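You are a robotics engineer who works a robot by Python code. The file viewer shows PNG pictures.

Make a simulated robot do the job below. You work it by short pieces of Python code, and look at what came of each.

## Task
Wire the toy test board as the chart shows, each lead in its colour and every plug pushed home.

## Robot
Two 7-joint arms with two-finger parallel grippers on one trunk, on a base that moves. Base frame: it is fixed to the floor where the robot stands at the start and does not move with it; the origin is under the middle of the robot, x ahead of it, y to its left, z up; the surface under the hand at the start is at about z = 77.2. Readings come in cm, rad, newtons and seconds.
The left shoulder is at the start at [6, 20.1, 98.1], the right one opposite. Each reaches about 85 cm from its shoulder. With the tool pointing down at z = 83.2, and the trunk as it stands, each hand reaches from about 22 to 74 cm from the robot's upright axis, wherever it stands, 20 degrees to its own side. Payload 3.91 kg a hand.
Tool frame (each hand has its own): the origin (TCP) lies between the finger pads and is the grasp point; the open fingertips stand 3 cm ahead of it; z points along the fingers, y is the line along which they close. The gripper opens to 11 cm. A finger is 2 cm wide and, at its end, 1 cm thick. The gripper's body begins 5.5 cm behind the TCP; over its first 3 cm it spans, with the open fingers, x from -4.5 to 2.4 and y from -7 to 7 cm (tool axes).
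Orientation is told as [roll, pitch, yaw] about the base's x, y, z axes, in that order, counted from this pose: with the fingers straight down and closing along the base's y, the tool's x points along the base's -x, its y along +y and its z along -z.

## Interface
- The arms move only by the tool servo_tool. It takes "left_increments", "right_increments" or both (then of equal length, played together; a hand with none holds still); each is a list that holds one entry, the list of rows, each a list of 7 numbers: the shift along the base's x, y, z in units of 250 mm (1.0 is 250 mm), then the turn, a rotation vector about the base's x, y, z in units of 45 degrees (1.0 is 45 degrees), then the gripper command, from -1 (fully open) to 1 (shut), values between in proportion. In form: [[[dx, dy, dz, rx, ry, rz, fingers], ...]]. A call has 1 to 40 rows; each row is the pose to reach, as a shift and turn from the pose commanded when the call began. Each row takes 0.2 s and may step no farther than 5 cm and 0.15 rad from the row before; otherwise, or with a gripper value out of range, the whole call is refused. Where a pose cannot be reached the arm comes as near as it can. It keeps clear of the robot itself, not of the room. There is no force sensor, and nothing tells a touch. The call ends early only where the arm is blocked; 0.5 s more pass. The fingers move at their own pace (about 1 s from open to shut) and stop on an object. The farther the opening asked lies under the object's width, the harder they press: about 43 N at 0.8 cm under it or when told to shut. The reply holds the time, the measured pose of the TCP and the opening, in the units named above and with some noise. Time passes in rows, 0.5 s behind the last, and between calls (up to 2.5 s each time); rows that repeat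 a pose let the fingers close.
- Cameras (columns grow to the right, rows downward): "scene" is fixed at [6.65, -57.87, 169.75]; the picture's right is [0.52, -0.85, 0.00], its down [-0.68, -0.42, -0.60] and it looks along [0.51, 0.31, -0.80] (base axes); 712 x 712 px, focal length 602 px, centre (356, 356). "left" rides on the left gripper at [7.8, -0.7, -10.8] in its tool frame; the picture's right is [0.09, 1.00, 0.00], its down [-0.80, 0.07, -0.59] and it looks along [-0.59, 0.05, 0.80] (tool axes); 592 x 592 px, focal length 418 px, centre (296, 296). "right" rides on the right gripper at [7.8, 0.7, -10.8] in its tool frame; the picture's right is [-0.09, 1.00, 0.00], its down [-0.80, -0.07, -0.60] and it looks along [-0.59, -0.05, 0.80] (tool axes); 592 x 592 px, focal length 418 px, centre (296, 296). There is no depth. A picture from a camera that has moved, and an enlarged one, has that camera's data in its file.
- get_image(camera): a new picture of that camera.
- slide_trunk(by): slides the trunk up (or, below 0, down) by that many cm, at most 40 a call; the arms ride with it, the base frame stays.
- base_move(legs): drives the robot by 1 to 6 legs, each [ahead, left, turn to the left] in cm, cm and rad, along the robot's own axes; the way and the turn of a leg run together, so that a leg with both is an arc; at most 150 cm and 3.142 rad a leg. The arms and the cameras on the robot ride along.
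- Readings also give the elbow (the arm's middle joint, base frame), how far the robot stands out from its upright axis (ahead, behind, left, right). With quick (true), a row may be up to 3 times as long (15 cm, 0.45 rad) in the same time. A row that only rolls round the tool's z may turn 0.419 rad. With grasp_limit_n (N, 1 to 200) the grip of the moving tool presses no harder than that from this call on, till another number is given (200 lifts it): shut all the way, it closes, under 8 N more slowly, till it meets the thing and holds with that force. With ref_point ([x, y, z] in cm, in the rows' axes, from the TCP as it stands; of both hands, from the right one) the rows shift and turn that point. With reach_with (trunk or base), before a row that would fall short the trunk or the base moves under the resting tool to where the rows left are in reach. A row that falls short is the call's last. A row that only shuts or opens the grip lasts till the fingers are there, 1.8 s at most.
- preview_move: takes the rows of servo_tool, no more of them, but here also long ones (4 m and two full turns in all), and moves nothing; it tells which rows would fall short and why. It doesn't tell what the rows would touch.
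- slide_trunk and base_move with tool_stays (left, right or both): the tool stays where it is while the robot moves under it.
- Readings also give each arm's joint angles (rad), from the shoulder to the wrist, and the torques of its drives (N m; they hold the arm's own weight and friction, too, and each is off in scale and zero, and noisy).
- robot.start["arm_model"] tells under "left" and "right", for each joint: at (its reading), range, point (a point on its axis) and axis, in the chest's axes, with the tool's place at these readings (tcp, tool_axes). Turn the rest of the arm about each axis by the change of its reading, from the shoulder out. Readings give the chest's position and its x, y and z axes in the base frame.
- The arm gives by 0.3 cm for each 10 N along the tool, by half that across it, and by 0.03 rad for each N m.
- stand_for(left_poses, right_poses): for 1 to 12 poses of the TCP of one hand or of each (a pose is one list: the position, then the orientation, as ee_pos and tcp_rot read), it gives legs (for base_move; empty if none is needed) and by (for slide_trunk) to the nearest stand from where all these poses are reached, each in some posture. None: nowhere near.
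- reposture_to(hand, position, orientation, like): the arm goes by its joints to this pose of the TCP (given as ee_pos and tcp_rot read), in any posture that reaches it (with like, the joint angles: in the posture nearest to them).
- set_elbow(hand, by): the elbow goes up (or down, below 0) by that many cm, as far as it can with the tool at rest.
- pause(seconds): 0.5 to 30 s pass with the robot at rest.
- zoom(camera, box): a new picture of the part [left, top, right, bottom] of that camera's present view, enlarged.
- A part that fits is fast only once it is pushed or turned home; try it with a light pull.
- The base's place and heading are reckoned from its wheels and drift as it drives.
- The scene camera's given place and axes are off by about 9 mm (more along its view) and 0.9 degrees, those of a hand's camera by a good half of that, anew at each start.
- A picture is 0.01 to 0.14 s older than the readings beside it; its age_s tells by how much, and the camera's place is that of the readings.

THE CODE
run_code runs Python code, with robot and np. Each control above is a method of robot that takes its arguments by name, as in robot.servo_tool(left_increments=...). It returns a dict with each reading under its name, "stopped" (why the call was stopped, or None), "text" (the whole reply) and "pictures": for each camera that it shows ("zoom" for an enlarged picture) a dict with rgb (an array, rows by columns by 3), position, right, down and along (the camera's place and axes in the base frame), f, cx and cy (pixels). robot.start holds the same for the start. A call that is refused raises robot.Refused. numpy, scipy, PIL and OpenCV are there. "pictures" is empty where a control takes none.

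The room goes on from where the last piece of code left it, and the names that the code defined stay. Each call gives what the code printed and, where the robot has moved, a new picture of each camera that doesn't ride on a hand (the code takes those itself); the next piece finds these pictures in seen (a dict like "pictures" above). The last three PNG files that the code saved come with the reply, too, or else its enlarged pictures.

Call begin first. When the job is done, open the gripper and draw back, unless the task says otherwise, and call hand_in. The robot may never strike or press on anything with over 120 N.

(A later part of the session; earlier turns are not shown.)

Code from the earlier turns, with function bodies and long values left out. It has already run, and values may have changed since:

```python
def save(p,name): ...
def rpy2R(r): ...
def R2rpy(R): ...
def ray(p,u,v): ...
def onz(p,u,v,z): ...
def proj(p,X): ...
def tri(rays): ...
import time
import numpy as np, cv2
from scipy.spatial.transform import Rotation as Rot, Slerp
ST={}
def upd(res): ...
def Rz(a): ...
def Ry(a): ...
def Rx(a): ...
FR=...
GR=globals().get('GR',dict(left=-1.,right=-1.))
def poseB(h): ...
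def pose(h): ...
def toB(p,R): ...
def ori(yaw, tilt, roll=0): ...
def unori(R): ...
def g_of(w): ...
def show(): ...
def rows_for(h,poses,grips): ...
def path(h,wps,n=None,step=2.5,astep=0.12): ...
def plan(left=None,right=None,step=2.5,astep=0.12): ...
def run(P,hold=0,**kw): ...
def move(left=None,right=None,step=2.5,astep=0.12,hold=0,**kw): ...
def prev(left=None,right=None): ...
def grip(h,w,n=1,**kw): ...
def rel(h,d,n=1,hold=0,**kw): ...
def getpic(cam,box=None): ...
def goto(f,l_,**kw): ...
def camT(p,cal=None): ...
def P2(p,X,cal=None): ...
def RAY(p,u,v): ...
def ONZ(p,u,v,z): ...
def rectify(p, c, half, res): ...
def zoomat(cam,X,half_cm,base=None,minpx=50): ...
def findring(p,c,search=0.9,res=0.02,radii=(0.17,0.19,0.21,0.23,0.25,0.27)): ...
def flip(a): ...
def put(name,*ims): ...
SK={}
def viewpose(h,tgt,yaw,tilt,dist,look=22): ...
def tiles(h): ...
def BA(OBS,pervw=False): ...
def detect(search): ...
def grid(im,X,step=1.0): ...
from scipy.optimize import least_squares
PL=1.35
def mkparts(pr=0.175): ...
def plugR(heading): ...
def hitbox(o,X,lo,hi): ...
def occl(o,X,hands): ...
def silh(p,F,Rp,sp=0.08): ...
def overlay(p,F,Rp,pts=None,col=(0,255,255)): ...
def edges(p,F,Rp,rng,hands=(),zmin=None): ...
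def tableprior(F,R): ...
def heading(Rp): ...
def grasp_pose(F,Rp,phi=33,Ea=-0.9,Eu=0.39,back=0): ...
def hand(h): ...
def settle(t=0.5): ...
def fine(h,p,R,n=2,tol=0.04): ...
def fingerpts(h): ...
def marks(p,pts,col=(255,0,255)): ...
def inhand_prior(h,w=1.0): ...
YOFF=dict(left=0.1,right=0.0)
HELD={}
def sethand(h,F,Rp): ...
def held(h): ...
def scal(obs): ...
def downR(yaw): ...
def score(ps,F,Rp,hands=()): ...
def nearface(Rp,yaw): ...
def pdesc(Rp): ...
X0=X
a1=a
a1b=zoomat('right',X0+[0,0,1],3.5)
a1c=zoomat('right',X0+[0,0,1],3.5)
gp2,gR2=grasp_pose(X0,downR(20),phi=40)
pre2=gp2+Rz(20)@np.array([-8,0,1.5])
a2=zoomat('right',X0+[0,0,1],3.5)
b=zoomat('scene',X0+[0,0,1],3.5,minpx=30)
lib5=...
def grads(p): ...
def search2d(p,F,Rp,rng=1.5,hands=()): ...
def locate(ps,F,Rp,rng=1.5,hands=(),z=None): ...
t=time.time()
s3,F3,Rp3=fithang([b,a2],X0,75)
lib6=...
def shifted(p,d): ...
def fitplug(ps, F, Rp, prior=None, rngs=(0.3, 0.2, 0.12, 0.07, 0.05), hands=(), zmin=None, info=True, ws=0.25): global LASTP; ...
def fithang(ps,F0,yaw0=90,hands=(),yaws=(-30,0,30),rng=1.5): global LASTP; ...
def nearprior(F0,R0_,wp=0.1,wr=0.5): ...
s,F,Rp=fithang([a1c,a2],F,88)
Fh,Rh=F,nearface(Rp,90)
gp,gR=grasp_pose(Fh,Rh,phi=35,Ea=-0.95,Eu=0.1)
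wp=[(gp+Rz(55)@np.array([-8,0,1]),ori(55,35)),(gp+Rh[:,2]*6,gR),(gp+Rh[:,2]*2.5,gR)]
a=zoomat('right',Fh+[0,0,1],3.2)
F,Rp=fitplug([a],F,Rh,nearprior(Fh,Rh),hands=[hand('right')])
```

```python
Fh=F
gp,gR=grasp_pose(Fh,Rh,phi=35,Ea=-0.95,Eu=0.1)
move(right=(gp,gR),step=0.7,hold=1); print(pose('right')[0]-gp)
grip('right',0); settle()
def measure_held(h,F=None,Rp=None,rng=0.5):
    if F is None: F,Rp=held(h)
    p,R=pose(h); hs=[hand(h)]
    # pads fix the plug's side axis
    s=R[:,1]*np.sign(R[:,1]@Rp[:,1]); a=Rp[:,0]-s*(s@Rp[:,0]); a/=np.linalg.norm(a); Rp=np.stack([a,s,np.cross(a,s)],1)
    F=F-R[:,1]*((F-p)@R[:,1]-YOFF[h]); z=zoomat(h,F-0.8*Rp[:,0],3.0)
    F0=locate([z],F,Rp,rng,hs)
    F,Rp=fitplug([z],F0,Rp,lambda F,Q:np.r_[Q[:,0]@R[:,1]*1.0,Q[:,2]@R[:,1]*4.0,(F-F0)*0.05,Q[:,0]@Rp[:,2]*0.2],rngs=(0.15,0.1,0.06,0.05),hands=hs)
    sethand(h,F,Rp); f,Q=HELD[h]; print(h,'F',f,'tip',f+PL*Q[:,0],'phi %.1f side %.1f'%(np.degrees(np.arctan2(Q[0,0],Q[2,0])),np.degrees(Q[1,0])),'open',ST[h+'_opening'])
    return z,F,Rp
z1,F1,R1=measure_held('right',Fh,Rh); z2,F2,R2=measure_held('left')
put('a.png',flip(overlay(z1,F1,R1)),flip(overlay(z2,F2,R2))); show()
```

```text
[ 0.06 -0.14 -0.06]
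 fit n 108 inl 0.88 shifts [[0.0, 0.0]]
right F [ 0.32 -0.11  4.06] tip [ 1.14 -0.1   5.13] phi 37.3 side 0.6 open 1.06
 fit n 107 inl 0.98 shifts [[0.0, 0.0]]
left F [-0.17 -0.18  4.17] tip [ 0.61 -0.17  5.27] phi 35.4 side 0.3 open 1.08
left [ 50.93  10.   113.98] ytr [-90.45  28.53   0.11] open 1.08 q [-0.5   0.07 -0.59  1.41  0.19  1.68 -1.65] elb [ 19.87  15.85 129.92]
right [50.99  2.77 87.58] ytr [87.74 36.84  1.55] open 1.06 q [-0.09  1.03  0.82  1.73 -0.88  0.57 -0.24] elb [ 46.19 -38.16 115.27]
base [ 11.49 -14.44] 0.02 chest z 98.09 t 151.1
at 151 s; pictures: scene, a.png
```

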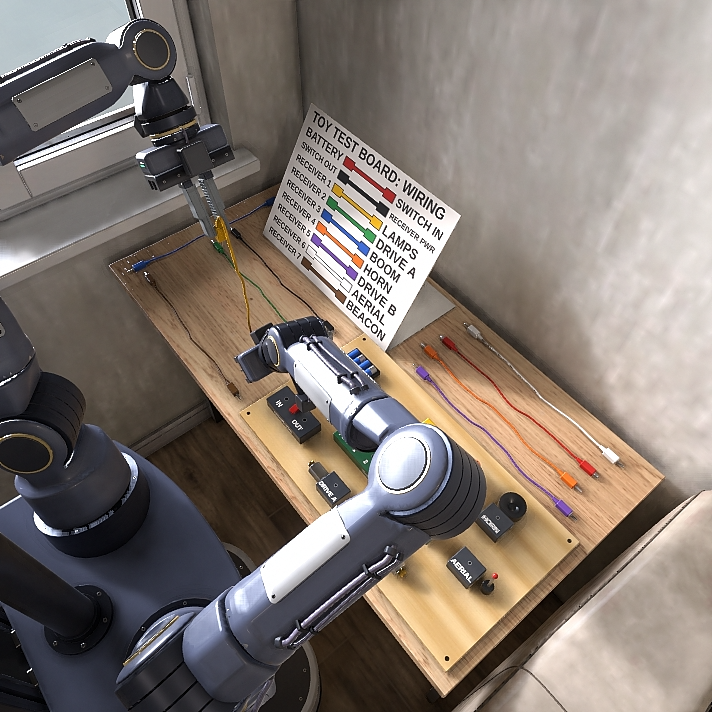

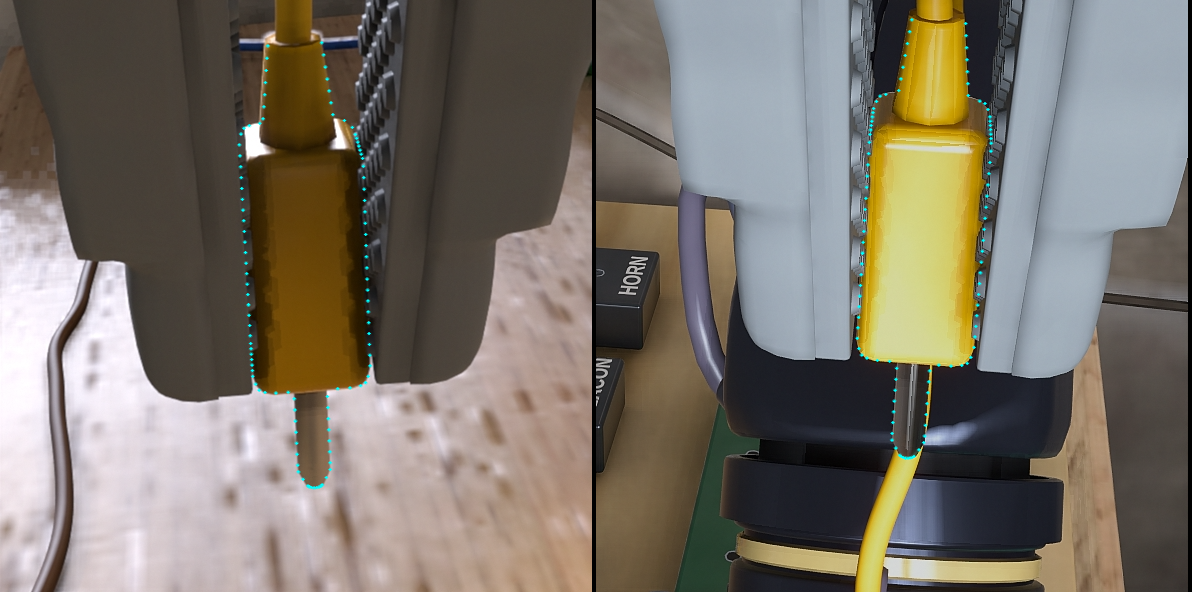

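```python
def plugpose(h,F,yaw):
    f,Q=HELD[h]; R=downR(yaw)@Q.T; return np.array(F,float)-R@f,R
def carry(Ls,Rs,step=2.0,check=True):
    wl=[plugpose('left',F,y) for F,y in Ls]; wr=[plugpose('right',F,y) for F,y in Rs]
    print('spans',[round(float(np.linalg.norm(np.array(a[0])-np.array(b[0]))),1) for a,b in zip(Ls,Rs)])
    t=prev(left=wl,right=wr)
    if not t.startswith('every'): print(t); raise RuntimeError('reach')
    move(left=wl,right=wr,step=step,astep=0.1)
print(held('left')[0],held('right')[0])
T=SK['LAMP']
carry([((51,8,104),-90),((54,5,96),-90),((58,0,93),-90),((59,-3,91),-90)],[((51,-4,87),80),((53,-14,90),60),((60,-21,89),20),(T+[0,0,4],5)])
settle(1); show()
put('a.png',flip(getpic('right')['rgb']),flip(getpic('left')['rgb']))
```

```text
[ 50.75   7.86 110.4 ] [51.08  4.95 84.14]
spans [20.8, 19.9, 21.5, 22.5]
left [59.28 -0.51 94.43] ytr [-90.22  35.01  -0.34] open 1.08 q [-0.42  0.53 -0.61  1.65  0.6   1.17 -1.98] elb [ 33.02   9.02 127.83]
right [ 63.03 -23.29  87.02] ytr [ 5.86 37.01 -1.15] open 1.06 q [-0.27  0.59  0.09  2.01 -1.65  0.48  1.62] elb [ 35.55 -39.35 126.18]
base [ 11.49 -14.44] 0.02 chest z 98.17 t 157.1
at 157 s; pictures: scene, a.png
```

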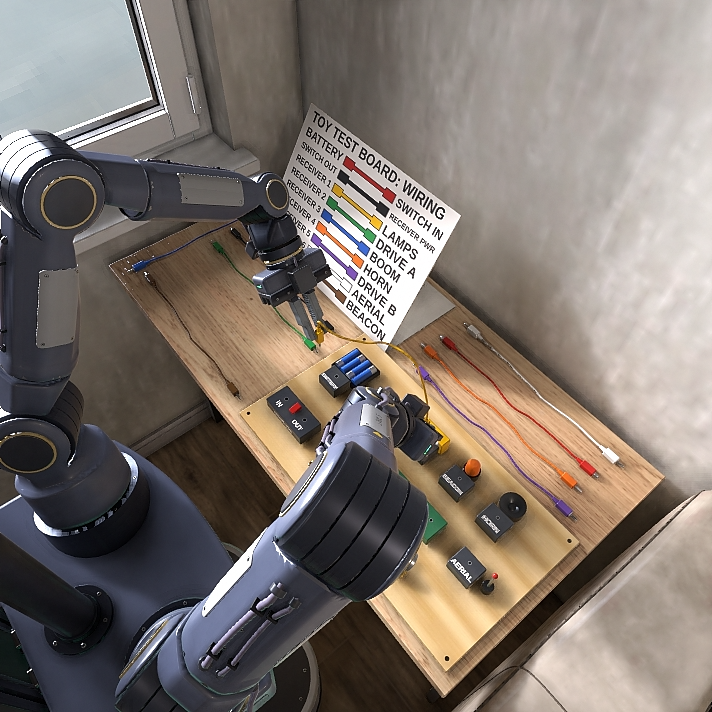

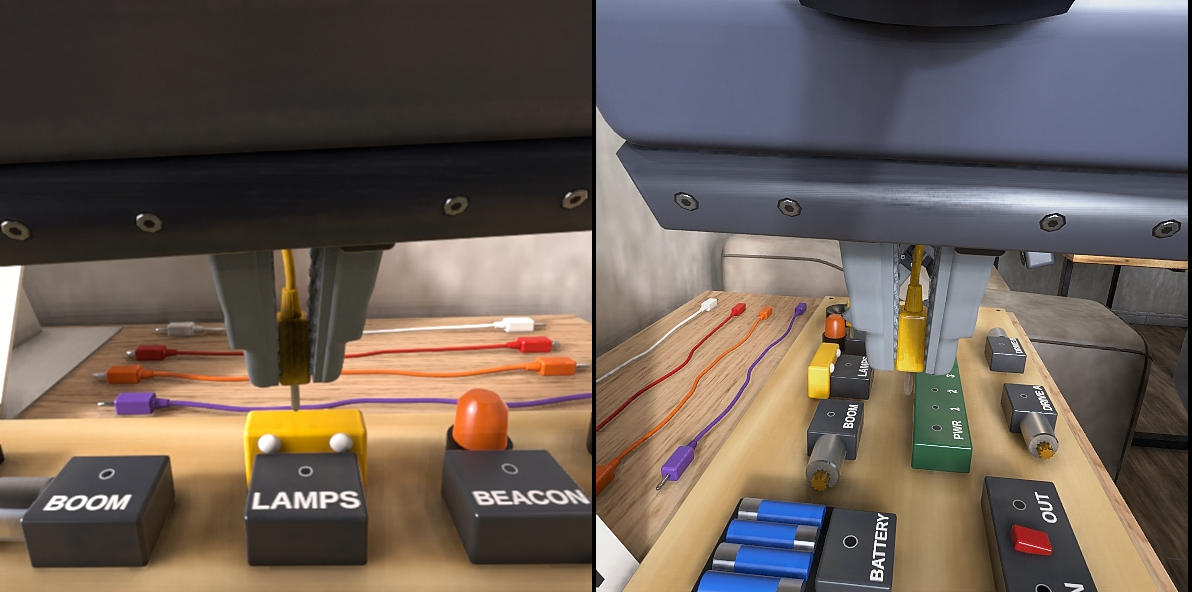

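```python
lib7=r'''
def ringin(z,T,search=0.45,r0=None):
    r=findring(z,T,search=search,res=0.015,radii=r0 or ((0.29,0.31,0.33) if PL<1.2 else (0.2,0.215,0.23)))
    return r
def look(cam,T,Fp,half=2.6):
    z=zoomat(cam,(T+Fp)/2+[0,0,0.6],half,minpx=36 if cam=='scene' else 45); r=ringin(z,T)
    if r is None or r[0]<0.6: print(cam,'ring not found',r); return z,None
    return shifted(z,P2(z,r[1])-P2(z,T)),r
def offset(h,T,others=(),pic='a.png',half=2.6):
    F0,Q0=held(h); hs=[hand('left'),hand('right')]; ps=[]; ims=[]
    for cam in (h,)+tuple(others):
        z,r=look(cam,T,F0,half)
        if r is None: ims.append(flip(z['rgb']) if cam!='scene' else z['rgb']); continue
        print(' ',cam,'ring %.2f'%r[0],'seen-map',r[1]-T); ps.append(z)
    if not ps or ps[0]['cam']!=h: put(pic,*ims); raise RuntimeError('own camera has no ring')
    # own camera: the plug's place is known in the hand, carry the ring's shift over to it
    o,Rc=camT(ps[0]); z0=getpic_last(ps[0]); dep=(F0-o)@Rc[:,2]
    o,d=RAY(ps[0],*P2(z0,F0)); F1=o+d*dep/(d@Rc[:,2])
    F2=F1
    if len(ps)>1:
        c=F1-1.3*Q0[:,0]; R_=[RAY(ps[0],*P2(ps[0],c))]+[RAY(p,*search2d(p,F1,Q0,0.45,hs)[0]) for p in ps[1:]]
        F2=tri(R_)[0]+1.3*Q0[:,0]
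    F,Q=fitplug(ps,F2,Q0,lambda F,Q:np.r_[(F-F2)*0.1,Rot.from_matrix(Q@Q0.T).as_rotvec()*[1,1,3]],rngs=(0.12,0.08,0.05,0.05),hands=hs,ws=3.0)
    D=F+PL*Q[:,0]-T
    print(' tip-hole',np.round(D,3).tolist(),'axis',np.round(Q[:,0],3).tolist(),'| by readings',np.round(F0+PL*Q0[:,0]-T,2).tolist(),'own',np.round(F1+PL*Q0[:,0]-T,2).tolist())
    for p in LASTP:
        im=overlay(p,F,Q,[T,T+D*[1,1,0]]); ims.insert(len(ims),flip(im) if p['cam']!='scene' else cv2.resize(im,(592,592)))
    put(pic,*ims[:2])
    return D,F,Q
def shifted(p,d):
    q=dict(p); q['cx']=p['cx']+d[0]; q['cy']=p['cy']+d[1]; q['c0']=p.get('c0',(p['cx'],p['cy'])); return q
def getpic_last(p):
    q=dict(p); q['cx'],q['cy']=p['c0']; return q
'''
exec(lib7)
z1,F1,R1=measure_held('right')
w=plugpose('right',T+[0,0,PL+0.7],5)
move(right=w,step=0.6,hold=1); print(pose('right')[0]-w[0],Rot.from_matrix(pose('right')[1]@w[1].T).as_rotvec()*57.3); settle(); print(pose('right')[0]-w[0])
D,F,Q=offset('right',T,['left'])
```

```text
fit n 118 inl 0.82 shifts [[0.0, 0.0]]
right F [ 0.11 -0.06  4.43] tip [ 0.97 -0.02  5.47] phi 39.5 side 1.3 open 1.06
[-0.14  0.17 -0.03] [ 0.24 -0.31 -0.27]
[-0.15  0.19 -0.02]
  right ring 0.91 seen-map [ 0.08 -0.05  0.  ]
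  left ring 0.79 seen-map [0.02 0.12 0.  ]
 fit n 162 inl 0.91 shifts [[-0.0, -0.0], [0.0, 0.0]]
 tip-hole [-0.173, 0.148, 0.383] axis [0.019, -0.014, -1.0] | by readings [-0.13, 0.2, 0.69] own [-0.14, 0.25, 0.65]
at 159 s; pictures: scene, a.png
```

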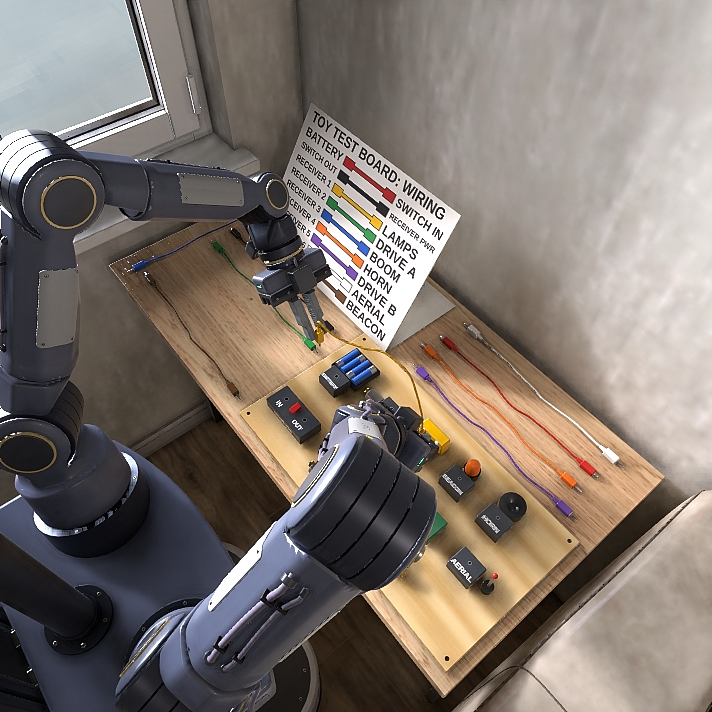

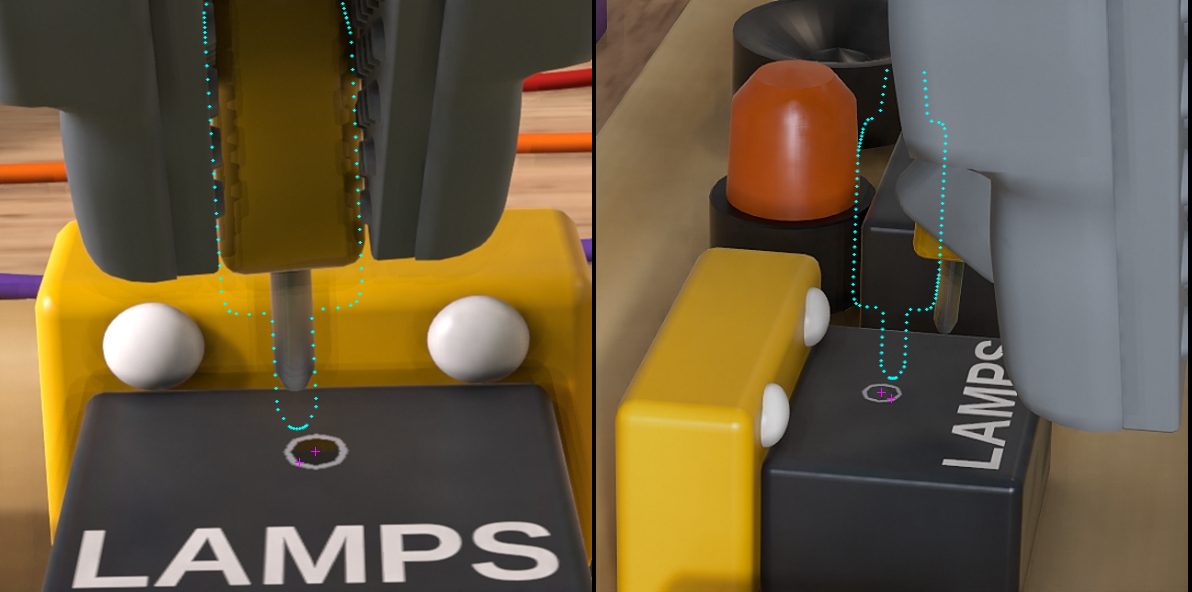

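```python
lib8=r'''
def scoremap(p,F,Rp,rng,hands=(),amin=-9,wpin=3.0):
    gx,gy=grads(p); s,_=silh(p,F,Rp,0.08); o,Rc=camT(p); X=F+s[:,:3]@Rp.T; sc=p['f']/((F-o)@Rc[:,2]); H=gx.shape[0]
    ok=~occl(o,X,hands)&(s[:,0]>amin); s=s[ok]; uv=P2(p,X[ok]); K=int(rng*sc); acc=np.zeros((2*K+1,2*K+1),np.float32); maps={}; W=0
    for q,n,k in zip(uv,s[:,3:5],s[:,5]):
        b=int(round(np.arctan2(n[1],n[0])/(np.pi/16)))%16
        if b not in maps:
            c,sn=np.cos(b*np.pi/16),np.sin(b*np.pi/16)
            g=np.linalg.norm(gx*c+gy*sn,axis=2); t=np.linalg.norm(-gx*sn+gy*c,axis=2); g=np.clip(g-t,0,None)
            maps[b]=np.pad(cv2.GaussianBlur(cv2.dilate((g/(g+1.0)).astype(np.float32),np.ones((3,3))),(0,0),1.5),2*K+H)
        w=wpin if k==1 else 1
        i,j=int(q[1])+K+H,int(q[0])+K+H; acc+=w*maps[b][i:i+2*K+1,j:j+2*K+1]; W+=w
    return acc/max(W,1),K,sc
def own2d(z,F,Q,hs,rng=0.35):
    acc,K,sc=scoremap(z,F,Q,rng,hs,amin=-0.8); i,j=np.unravel_index(acc.argmax(),acc.shape)
    o,Rc=camT(z); o,d=RAY(z,*(P2(z,F)+[j-K,i-K])); return o+d*((F-o)@Rc[:,2])/(d@Rc[:,2]),acc[i,j]
def offset(h,T,others=(),pic='a.png',half=2.6,rng=0.6,clicks=None,update=True):
    global LASTP,OFFP
    F0,Q0=held(h); hs=[hand('left'),hand('right')]; ps=[]; ims=[]
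    if clicks is None:
        for cam in (h,)+tuple(others):
            z,r=look(cam,T,F0,half)
            if r is None: ims.append(flip(z['rgb']) if cam!='scene' else z['rgb']); continue
            print(' ',cam,'ring %.2f'%r[0],'seen-map',r[1]-T); ps.append(z)
        OFFP=ps
    else: ps=OFFP
    if not ps or ps[0]['cam']!=h: put(pic,*ims); raise RuntimeError('own camera has no ring')
    z0=getpic_last(ps[0]); Fo,s0=own2d(z0,F0,Q0,hs)
    o,Rc=camT(ps[0]); o,d=RAY(ps[0],*P2(z0,Fo)); F1=o+d*((Fo-o)@Rc[:,2])/(d@Rc[:,2]); F2=F1; t=0; sb=0
    if clicks is not None:
        F2=tri([RAY(p,*(np.array(c) if p['cam']=='scene' else 592-np.array(c))) for p,c in zip(ps,clicks)])[0]-PL*Q0[:,0]
    elif len(ps)>1:
        ts=np.arange(-rng,rng+0.01,0.01); tot=0
        for p in ps[1:]:
            acc,K,sc=scoremap(p,F1,Q0,rng+0.2,hs,amin=-1.0); acc=cv2.dilate(acc,np.ones((max(3,int(0.1*sc)),)*2))*0.7+acc*0.3
            q=np.clip(np.round(P2(p,F1+ts[:,None]*d)-P2(p,F1)+K).astype(int),0,2*K); tot=tot+acc[q[:,1],q[:,0]]
        t=ts[tot.argmax()]; sb=tot.max(); F2=F1+t*d
    if len(ps)>1:
        F,Q=fitplug(ps,F2,Q0,lambda F,Q:np.r_[(F+PL*Q[:,0]-F2-PL*Q0[:,0])*0.2,Rot.from_matrix(Q@Q0.T).as_rotvec()*[0.7,0.7,3]],rngs=(0.1,0.07,0.05,0.05),hands=hs,ws=3.0)
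    else:
        F,Q=fitplug(ps,F2,Q0,lambda F,Q:np.r_[(F-F2)*0.2,((F-F2)@d)*5,Rot.from_matrix(Q@Q0.T).as_rotvec()*6],rngs=(0.07,0.05),hands=hs)
    D=F+PL*Q[:,0]-T
    print(' tip-hole',np.round(D,3).tolist(),'axis',np.round(Q[:,0],3).tolist(),'| readings',np.round(F0+PL*Q0[:,0]-T,2).tolist(),'own',np.round(F1+PL*Q0[:,0]-T,2).tolist(),'t %.2f sc %.2f %.2f'%(t,s0,sb))
    for p in LASTP[::-1]:
        im=overlay(p,F,Q,[T,T+D*[1,1,0]]); ims.insert(0,flip(im) if p['cam']!='scene' else cv2.resize(im,(592,592)))
    put(pic,*ims[:2])
    global NEWHELD
    o,d=RAY(z0,*P2(ps[0],F)); NEWHELD=(h,o+d*np.linalg.norm(F-o),Q)
    if update: sethand(*NEWHELD)
    return D,F,Q
def held_from_grasp(h,F,Rp):
    p,R=pose(h); s=R[:,1]*np.sign(R[:,1]@Rp[:,1]); a=Rp[:,0]-s*(s@Rp[:,0]); a/=np.linalg.norm(a)
    sethand(h,F-R[:,1]*((F-p)@R[:,1]),np.stack([a,s,np.cross(a,s)],1))
def hdesc(h):
    f,Q=HELD[h]; print(h,'F',f,'phi %.1f side %.1f'%(np.degrees(np.arctan2(Q[0,0],Q[2,0])),np.degrees(Q[1,0])),'open',ST[h+'_opening'])
def nominal_held(h,phi,Ea,Eu):
    p,R=grasp_pose(np.zeros(3),np.eye(3),phi,Ea,Eu); HELD[h]=(R.T@(-p),R.T)
'''
exec(lib8)
nominal_held('right',35,-0.95,0.1); hdesc('right')
D,F,Q=offset('right',T,['left']); hdesc('right')
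```

```text
right F [0.46 0.   3.84] phi 35.0 side 0.0 open 1.06
  right ring 0.91 seen-map [ 0.08 -0.05  0.  ]
  left ring 0.79 seen-map [0.02 0.12 0.  ]
 fit n 114 inl 0.98 shifts [[0.0, -0.0], [0.0, 0.0]]
 tip-hole [-0.927, 0.123, 1.181] axis [0.071, 0.003, -0.997] | readings [-0.68, 0.18, 0.93] own [-0.65, 0.13, 1.04] t -0.31 sc 0.78 0.67
right F [ 0.45 -0.11  3.47] phi 35.7 side 0.9 open 1.06
at 159 s; pictures: a.png
```

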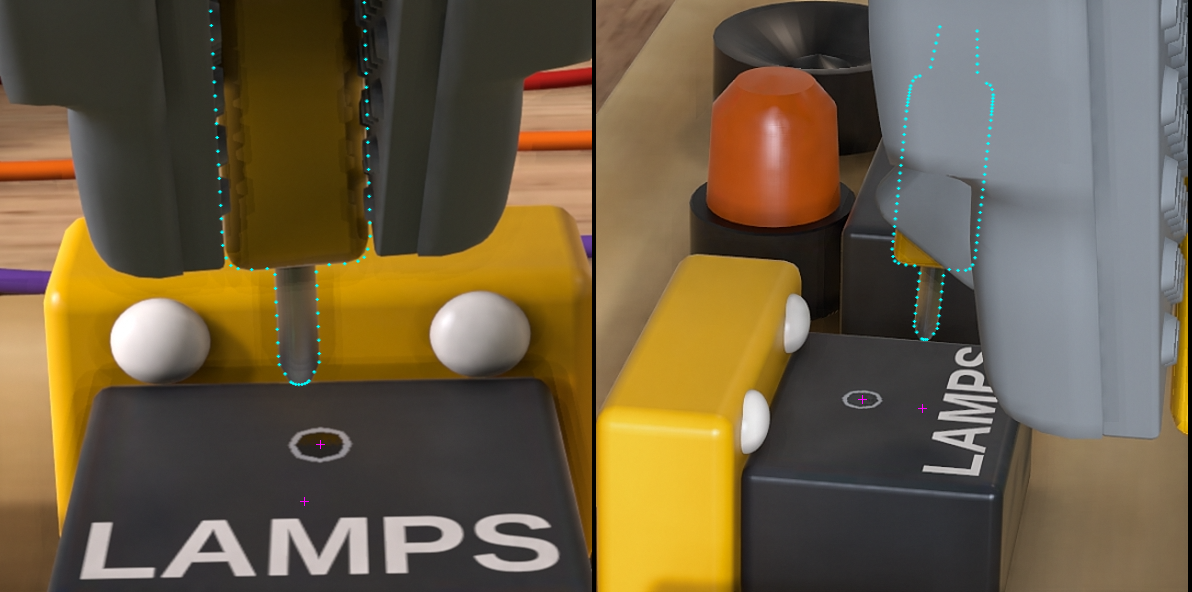

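```python
def correct(h,D,Q,hz,rot=True,n=3):
    p,R=pose(h); f,Qh=HELD[h]; tip=p+R@(f+PL*Qh[:,0])
    rv=np.cross(Q[:,0],[0,0,-1.]) if rot else np.zeros(3); dR=Rot.from_rotvec(rv).as_matrix()
    d=np.array([-D[0],-D[1],hz-D[2]]); p1=tip+d+dR@(p-tip)
    P={h:path(h,[(p1,dR@R)],[max(n,int(np.linalg.norm(d)/0.3))])[0]}; run(P,hold=1)
    p2,R2=pose(h); print(' asked',np.round(d,3).tolist(),'got',np.round(p2+R2@(f+PL*Qh[:,0])-tip,3).tolist())
correct('right',D,Q,0.5); settle()
D,F,Q=offset('right',T,['left'],rng=0.3); hdesc('right')
```

```text
asked [0.927, -0.123, -0.681] got [1.022, -0.152, -0.644]
  right ring 0.88 seen-map [-0.28 -0.19  0.  ]
  left ring 0.76 seen-map [0.02 0.12 0.  ]
 fit n 161 inl 0.86 shifts [[0.0, -0.0], [-0.0, 0.0]]
 tip-hole [0.056, -0.032, 0.541] axis [0.016, -0.006, -1.0] | readings [0.12, -0.16, 0.6] own [0.09, -0.03, 0.5] t -0.05 sc 0.69 0.58
right F [ 0.69 -0.13  3.54] phi 35.0 side 0.6 open 1.06
at 160 s; pictures: scene, a.png
```

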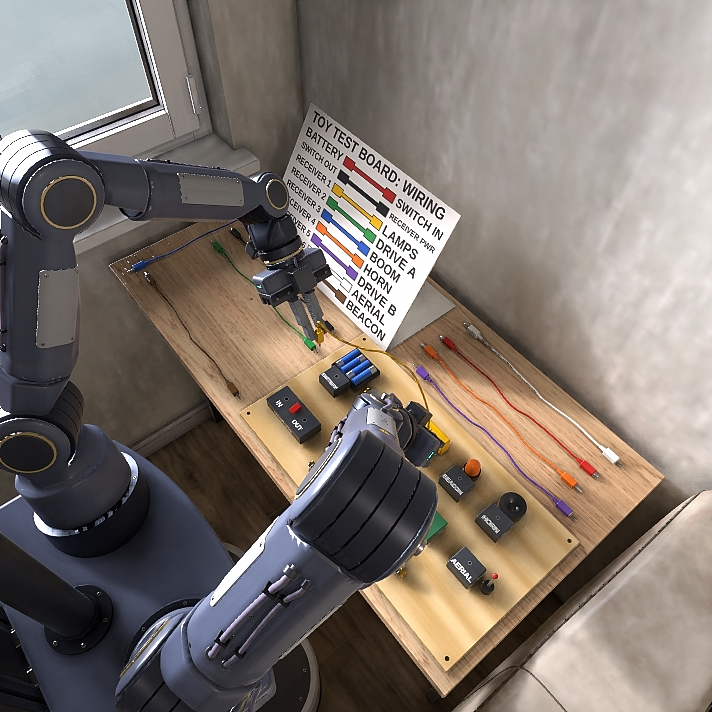

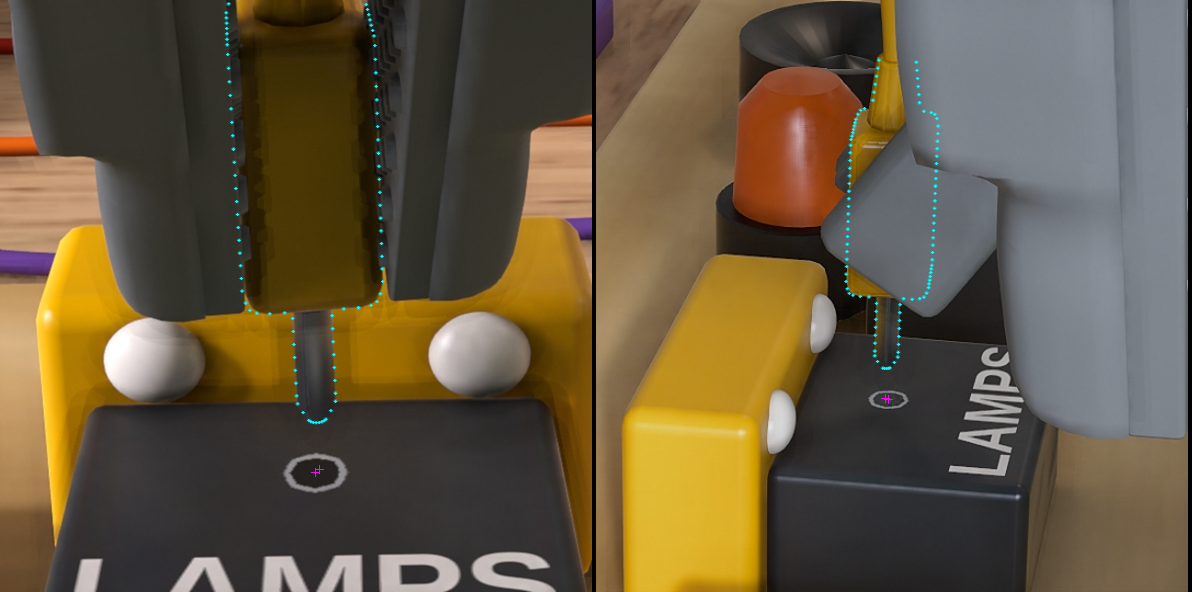

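```python
correct('right',D,Q,0.2,rot=False); settle()
D,F,Q=offset('right',T,['left'],rng=0.3); hdesc('right'); print(ST['right_joint torques'])
```

```text
asked [-0.056, 0.032, -0.341] got [-0.124, 0.051, -0.38]
  right ring 0.83 seen-map [-0.18 -0.16  0.  ]
  left ring 0.69 seen-map [0.01 0.13 0.  ]
 fit n 125 inl 0.94 shifts [[0.0, -0.0], [0.0, 0.0]]
 tip-hole [-0.054, 0.033, 0.175] axis [0.016, -0.02, -1.0] | readings [-0.12, -0.14, 0.03] own [-0.08, 0.04, 0.19] t 0.03 sc 0.57 0.51
right F [ 0.64 -0.1   3.51] phi 35.0 side -0.1 open 1.06
[-3.16, -17.44, 2.97, -3.69, -0.38, 0.07, 0.0]
at 162 s; pictures: scene, a.png
```

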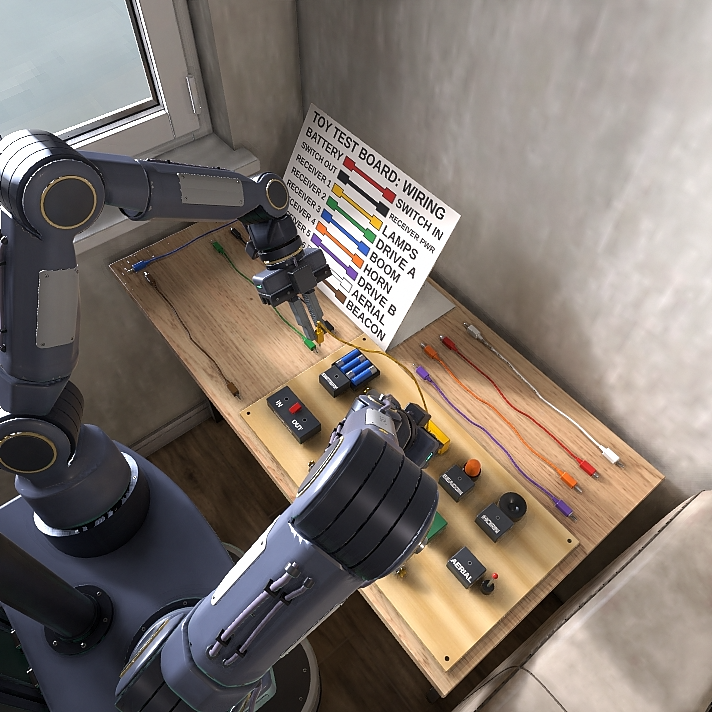

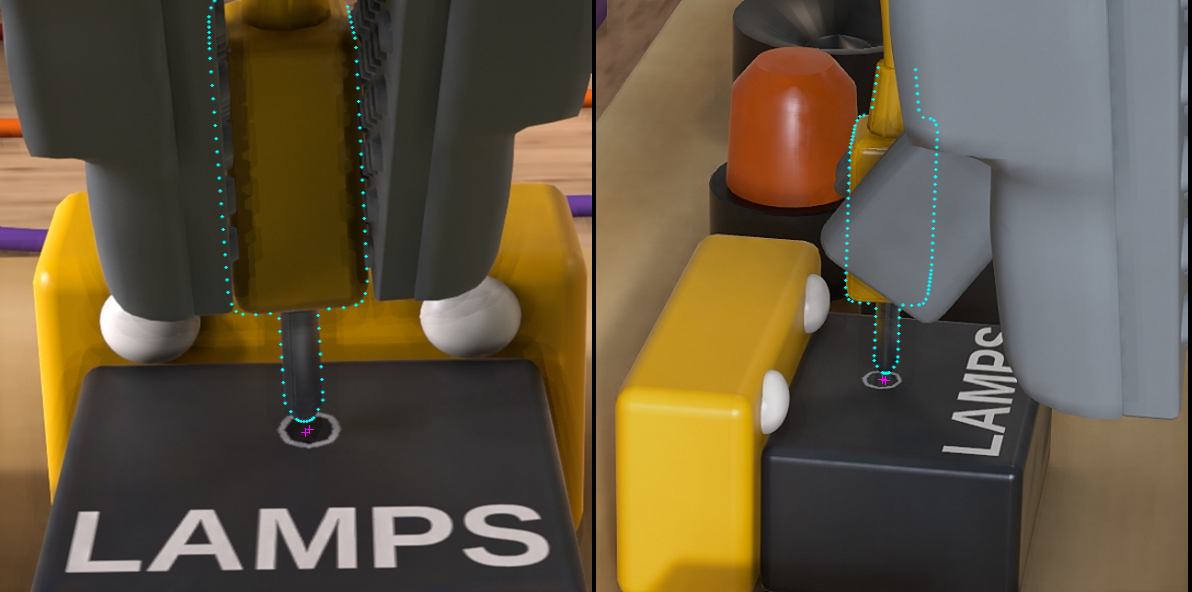

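```python
lib9=r'''
def fk(h,q=None):
    m=robot.start['arm_model'][h]; q=ST[h+'_joint angles'] if q is None else q
    R=np.eye(3); t=np.zeros(3); P=[];A=[]
    for i in range(7):
        p=R@np.array(m['point'][i])+t; a=R@np.array(m['axis'][i]); a/=np.linalg.norm(a); P.append(p); A.append(a)
        dR=Rot.from_rotvec(a*(q[i]-m['at'][i])).as_matrix(); R=dR@R; t=dR@(t-p)+p
    C=FR['R']@np.array(ST['chest axes']).T; c=FR['R']@np.array(ST['chest position'])+FR['t']
    return np.array(P)@C.T+c,np.array(A)@C.T,C@(R@np.array(m['tcp'])+t)+c
def tau(h): return np.array(ST[h+'_joint torques'])
def force(h,t0):
    P,A,_=fk(h); X=held(h)[0] if h in HELD else pose(h)[0]; J=np.cross(A,(X-P)/100); w=np.array([1,1,1,1,3,3,3.])
    return np.linalg.lstsq(J*w[:,None],(tau(h)-t0)*w,rcond=None)[0]
def pair(h,T,others,pic='a.png',half=2.4):
    ims=[]
    for cam in (h,)+tuple(others):
        z=zoomat(cam,T+[0,0,1.0],half,minpx=30 if cam=='scene' else 45); ims.append(flip(z['rgb']) if cam!='scene' else cv2.resize(z['rgb'],(592,592)))
    put(pic,*ims); return ims
'''
exec(lib9)
t0=tau('right'); p0=pose('right')[0]
rel('right',[-D[0]*0.6,-D[1]*0.6,-0.65],n=4,hold=1); print(pose('right')[0]-p0,force('right',t0)); pair('right',T,['left'],'a.png')
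rel('right',[0,0,-0.5],n=4,hold=1); print(pose('right')[0]-p0,force('right',t0)); pair('right',T,['left'],'b.png');
```

```text
[-0.06 -0.15 -0.41] [-0.48 -0.15 -3.37]
[ 0.   -0.09 -1.01] [-3.4  -0.77 -4.07]
at 164 s; pictures: scene, a.png, b.png
```

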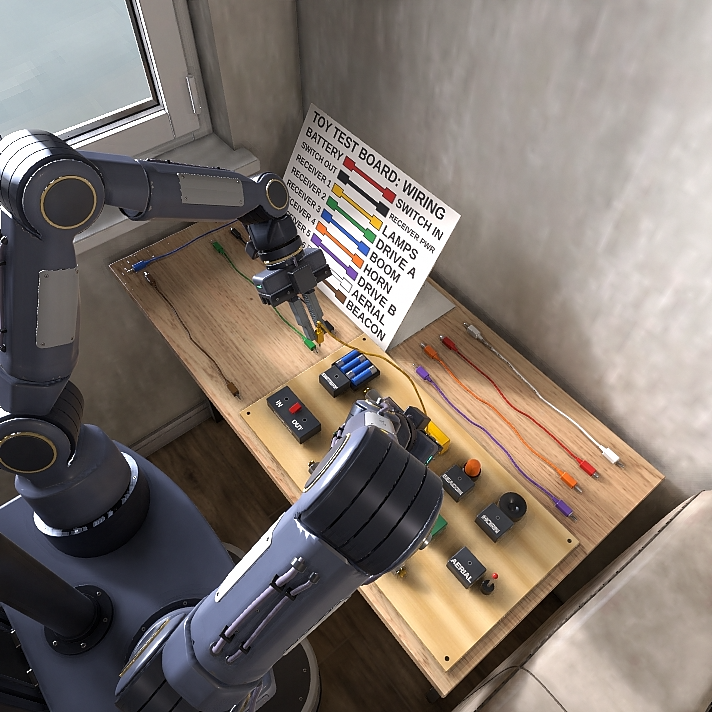

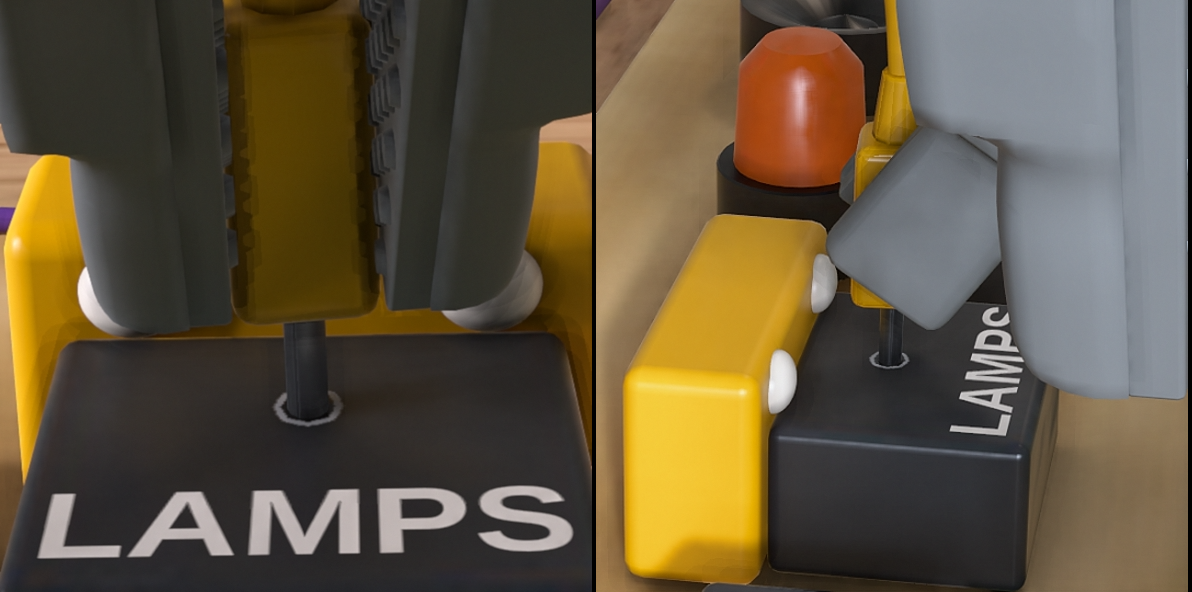

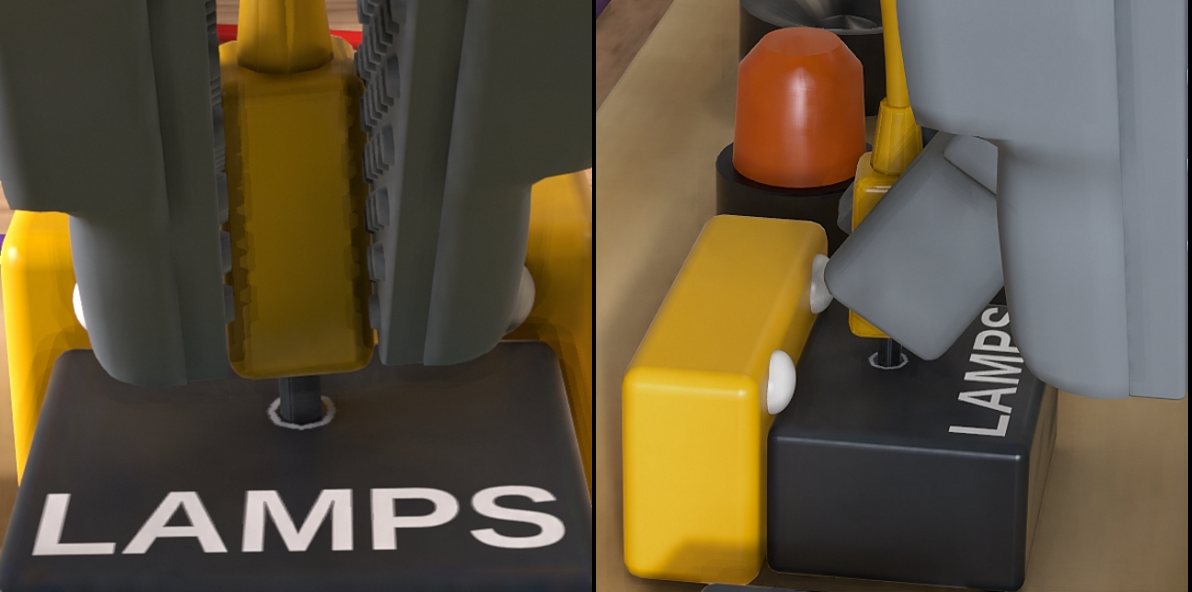

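```python
for i in range(2):
    rel('right',[0,0,-0.4],n=3,hold=1); print(pose('right')[0]-p0,force('right',t0)); pair('right',T,['left'],'ab'[i]+'.png')
```

```text
[-0.05 -0.21 -1.45] [  0.8    1.3  -11.13]
[ 0.07 -0.11 -1.53] [  0.01   0.13 -12.7 ]
at 166 s; pictures: scene, a.png, b.png
```

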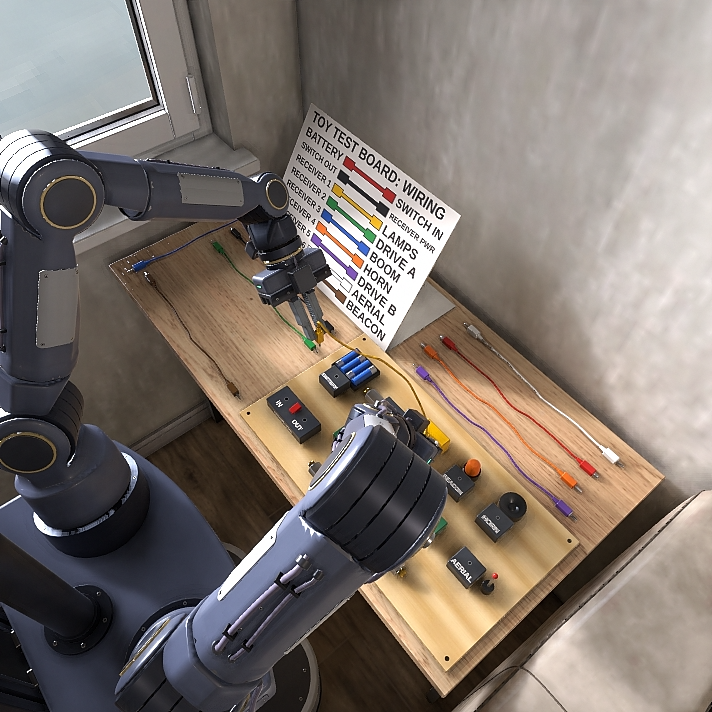

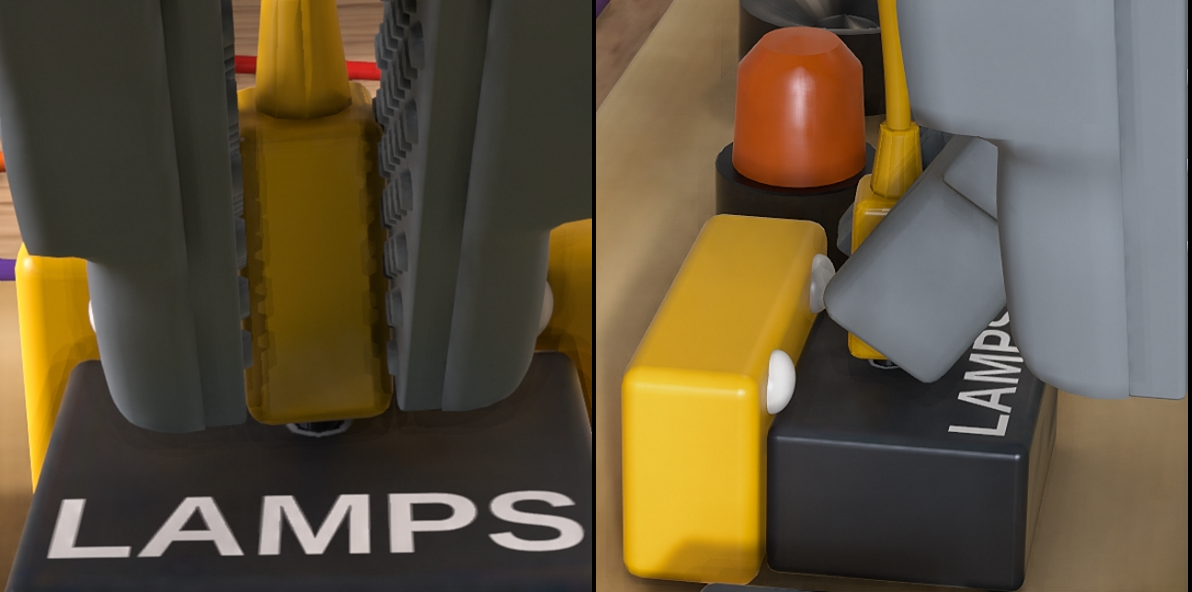

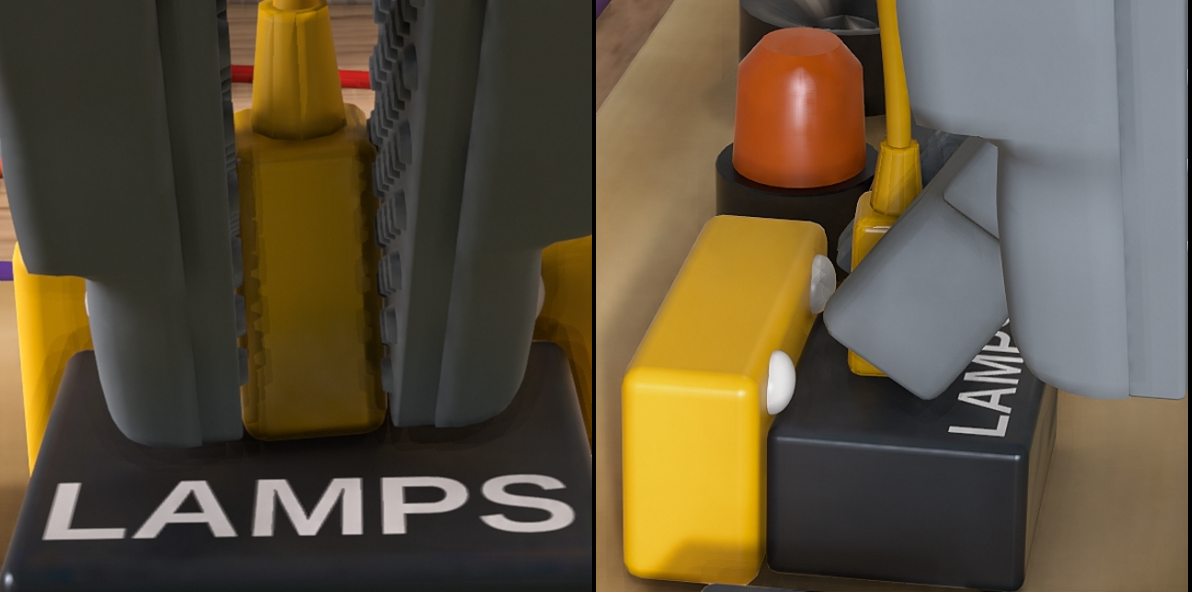

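```python
zb=getpic('left',[0,0,10,10]) if False else None
i0=pair('right',T,['left'],'a.png')
rel('right',[0,0,-0.35],n=3,hold=1); print(pose('right')[0]-p0,force('right',t0)); i1=pair('right',T,['left'],'b.png')
put('a.png',cv2.resize(i0[1][250:430,200:400],None,fx=3,fy=3),cv2.resize(i1[1][250:430,200:400],None,fx=3,fy=3))
```

```text
[ 0.05 -0.11 -1.54] [  2.67   1.5  -24.16]
at 167 s; pictures: scene, b.png, a.png
```

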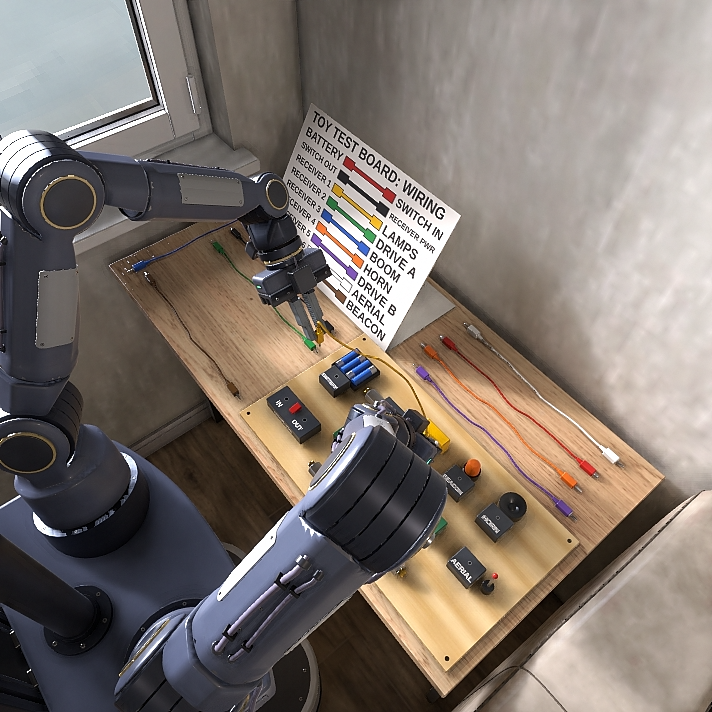

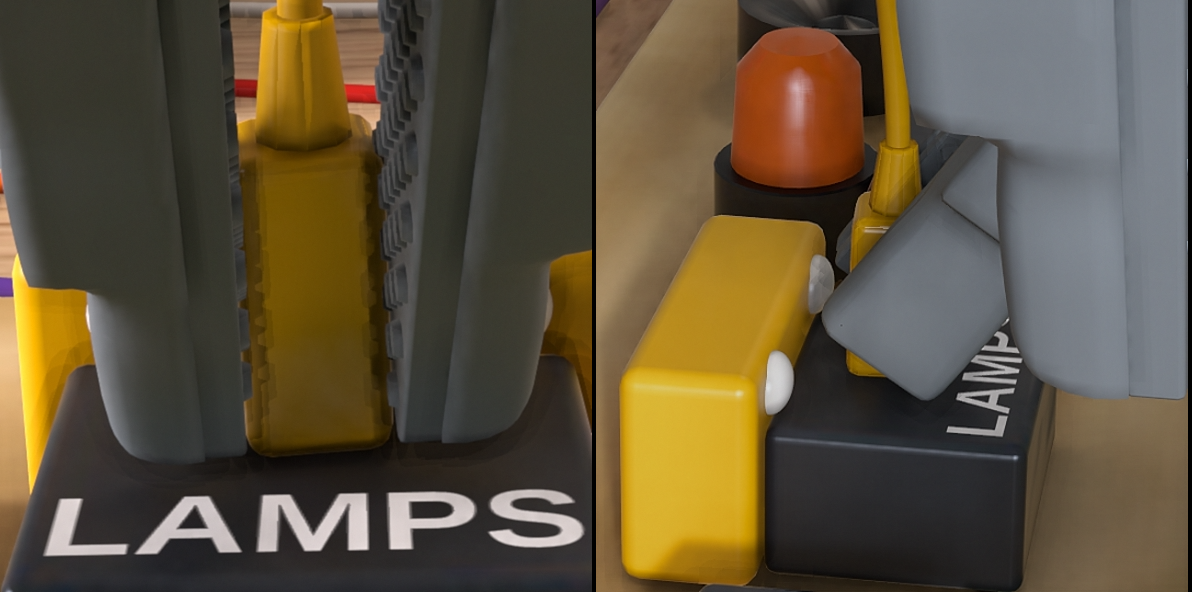

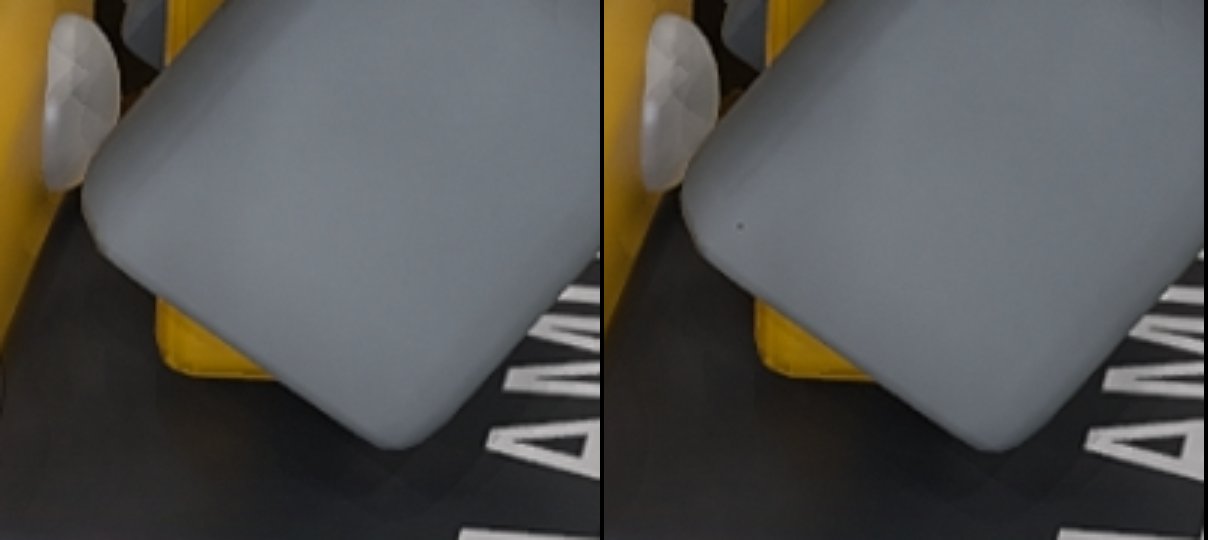

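```python
def release(h,ease=0.6,w=2.4,out=3.5,up=2.0):
    u=held(h)[1][:,2]; u[2]=0; u/=np.linalg.norm(u)
    rel(h,[0,0,ease],n=2); grip(h,w); rel(h,[0,0,0.3],n=1)
    rel(h,u*out+[0,0,up],n=5); HELD.pop(h)
def seated(cam,T,yaw,others=()):
    ps=[zoomat(c,T+[0,0,1.3],2.6) for c in (cam,)+tuple(others)]; out=[]
    for p in ps:
        F=locate([p],T,downR(yaw),0.4); out.append((p,F))
    return out
release('right'); settle()
z=zoomat('right',T+[0,0,1.3],2.6); z2=zoomat('left',T+[0,0,1.3],2.6)
put('a.png',flip(z['rgb']),flip(z2['rgb']))
T=SK['R1']
w=viewpose('right',T,25,38,24,look=22); print(w[0],prev(right=w))
GR['right']=g_of(8)
p,R=pose('right'); move(right=[(p+[-4,-1,4],None),w]); settle(); show()
```

```text
[ 49.67 -21.24  87.95] every row is in reach
left [59.27 -0.51 94.44] ytr [-90.22  35.01  -0.34] open 1.08 q [-0.42  0.53 -0.61  1.65  0.6   1.17 -1.98] elb [ 32.86   9.19 128.04]
right [ 49.27 -21.29  87.99] ytr [24.83 37.82 -0.11] open 8.04 q [-0.26  0.34  0.21  2.44 -2.02  0.38  1.85] elb [ 28.6  -42.92 129.29]
base [ 11.49 -14.44] 0.02 chest z 98.17 t 173.4
at 173 s; pictures: scene, a.png
```

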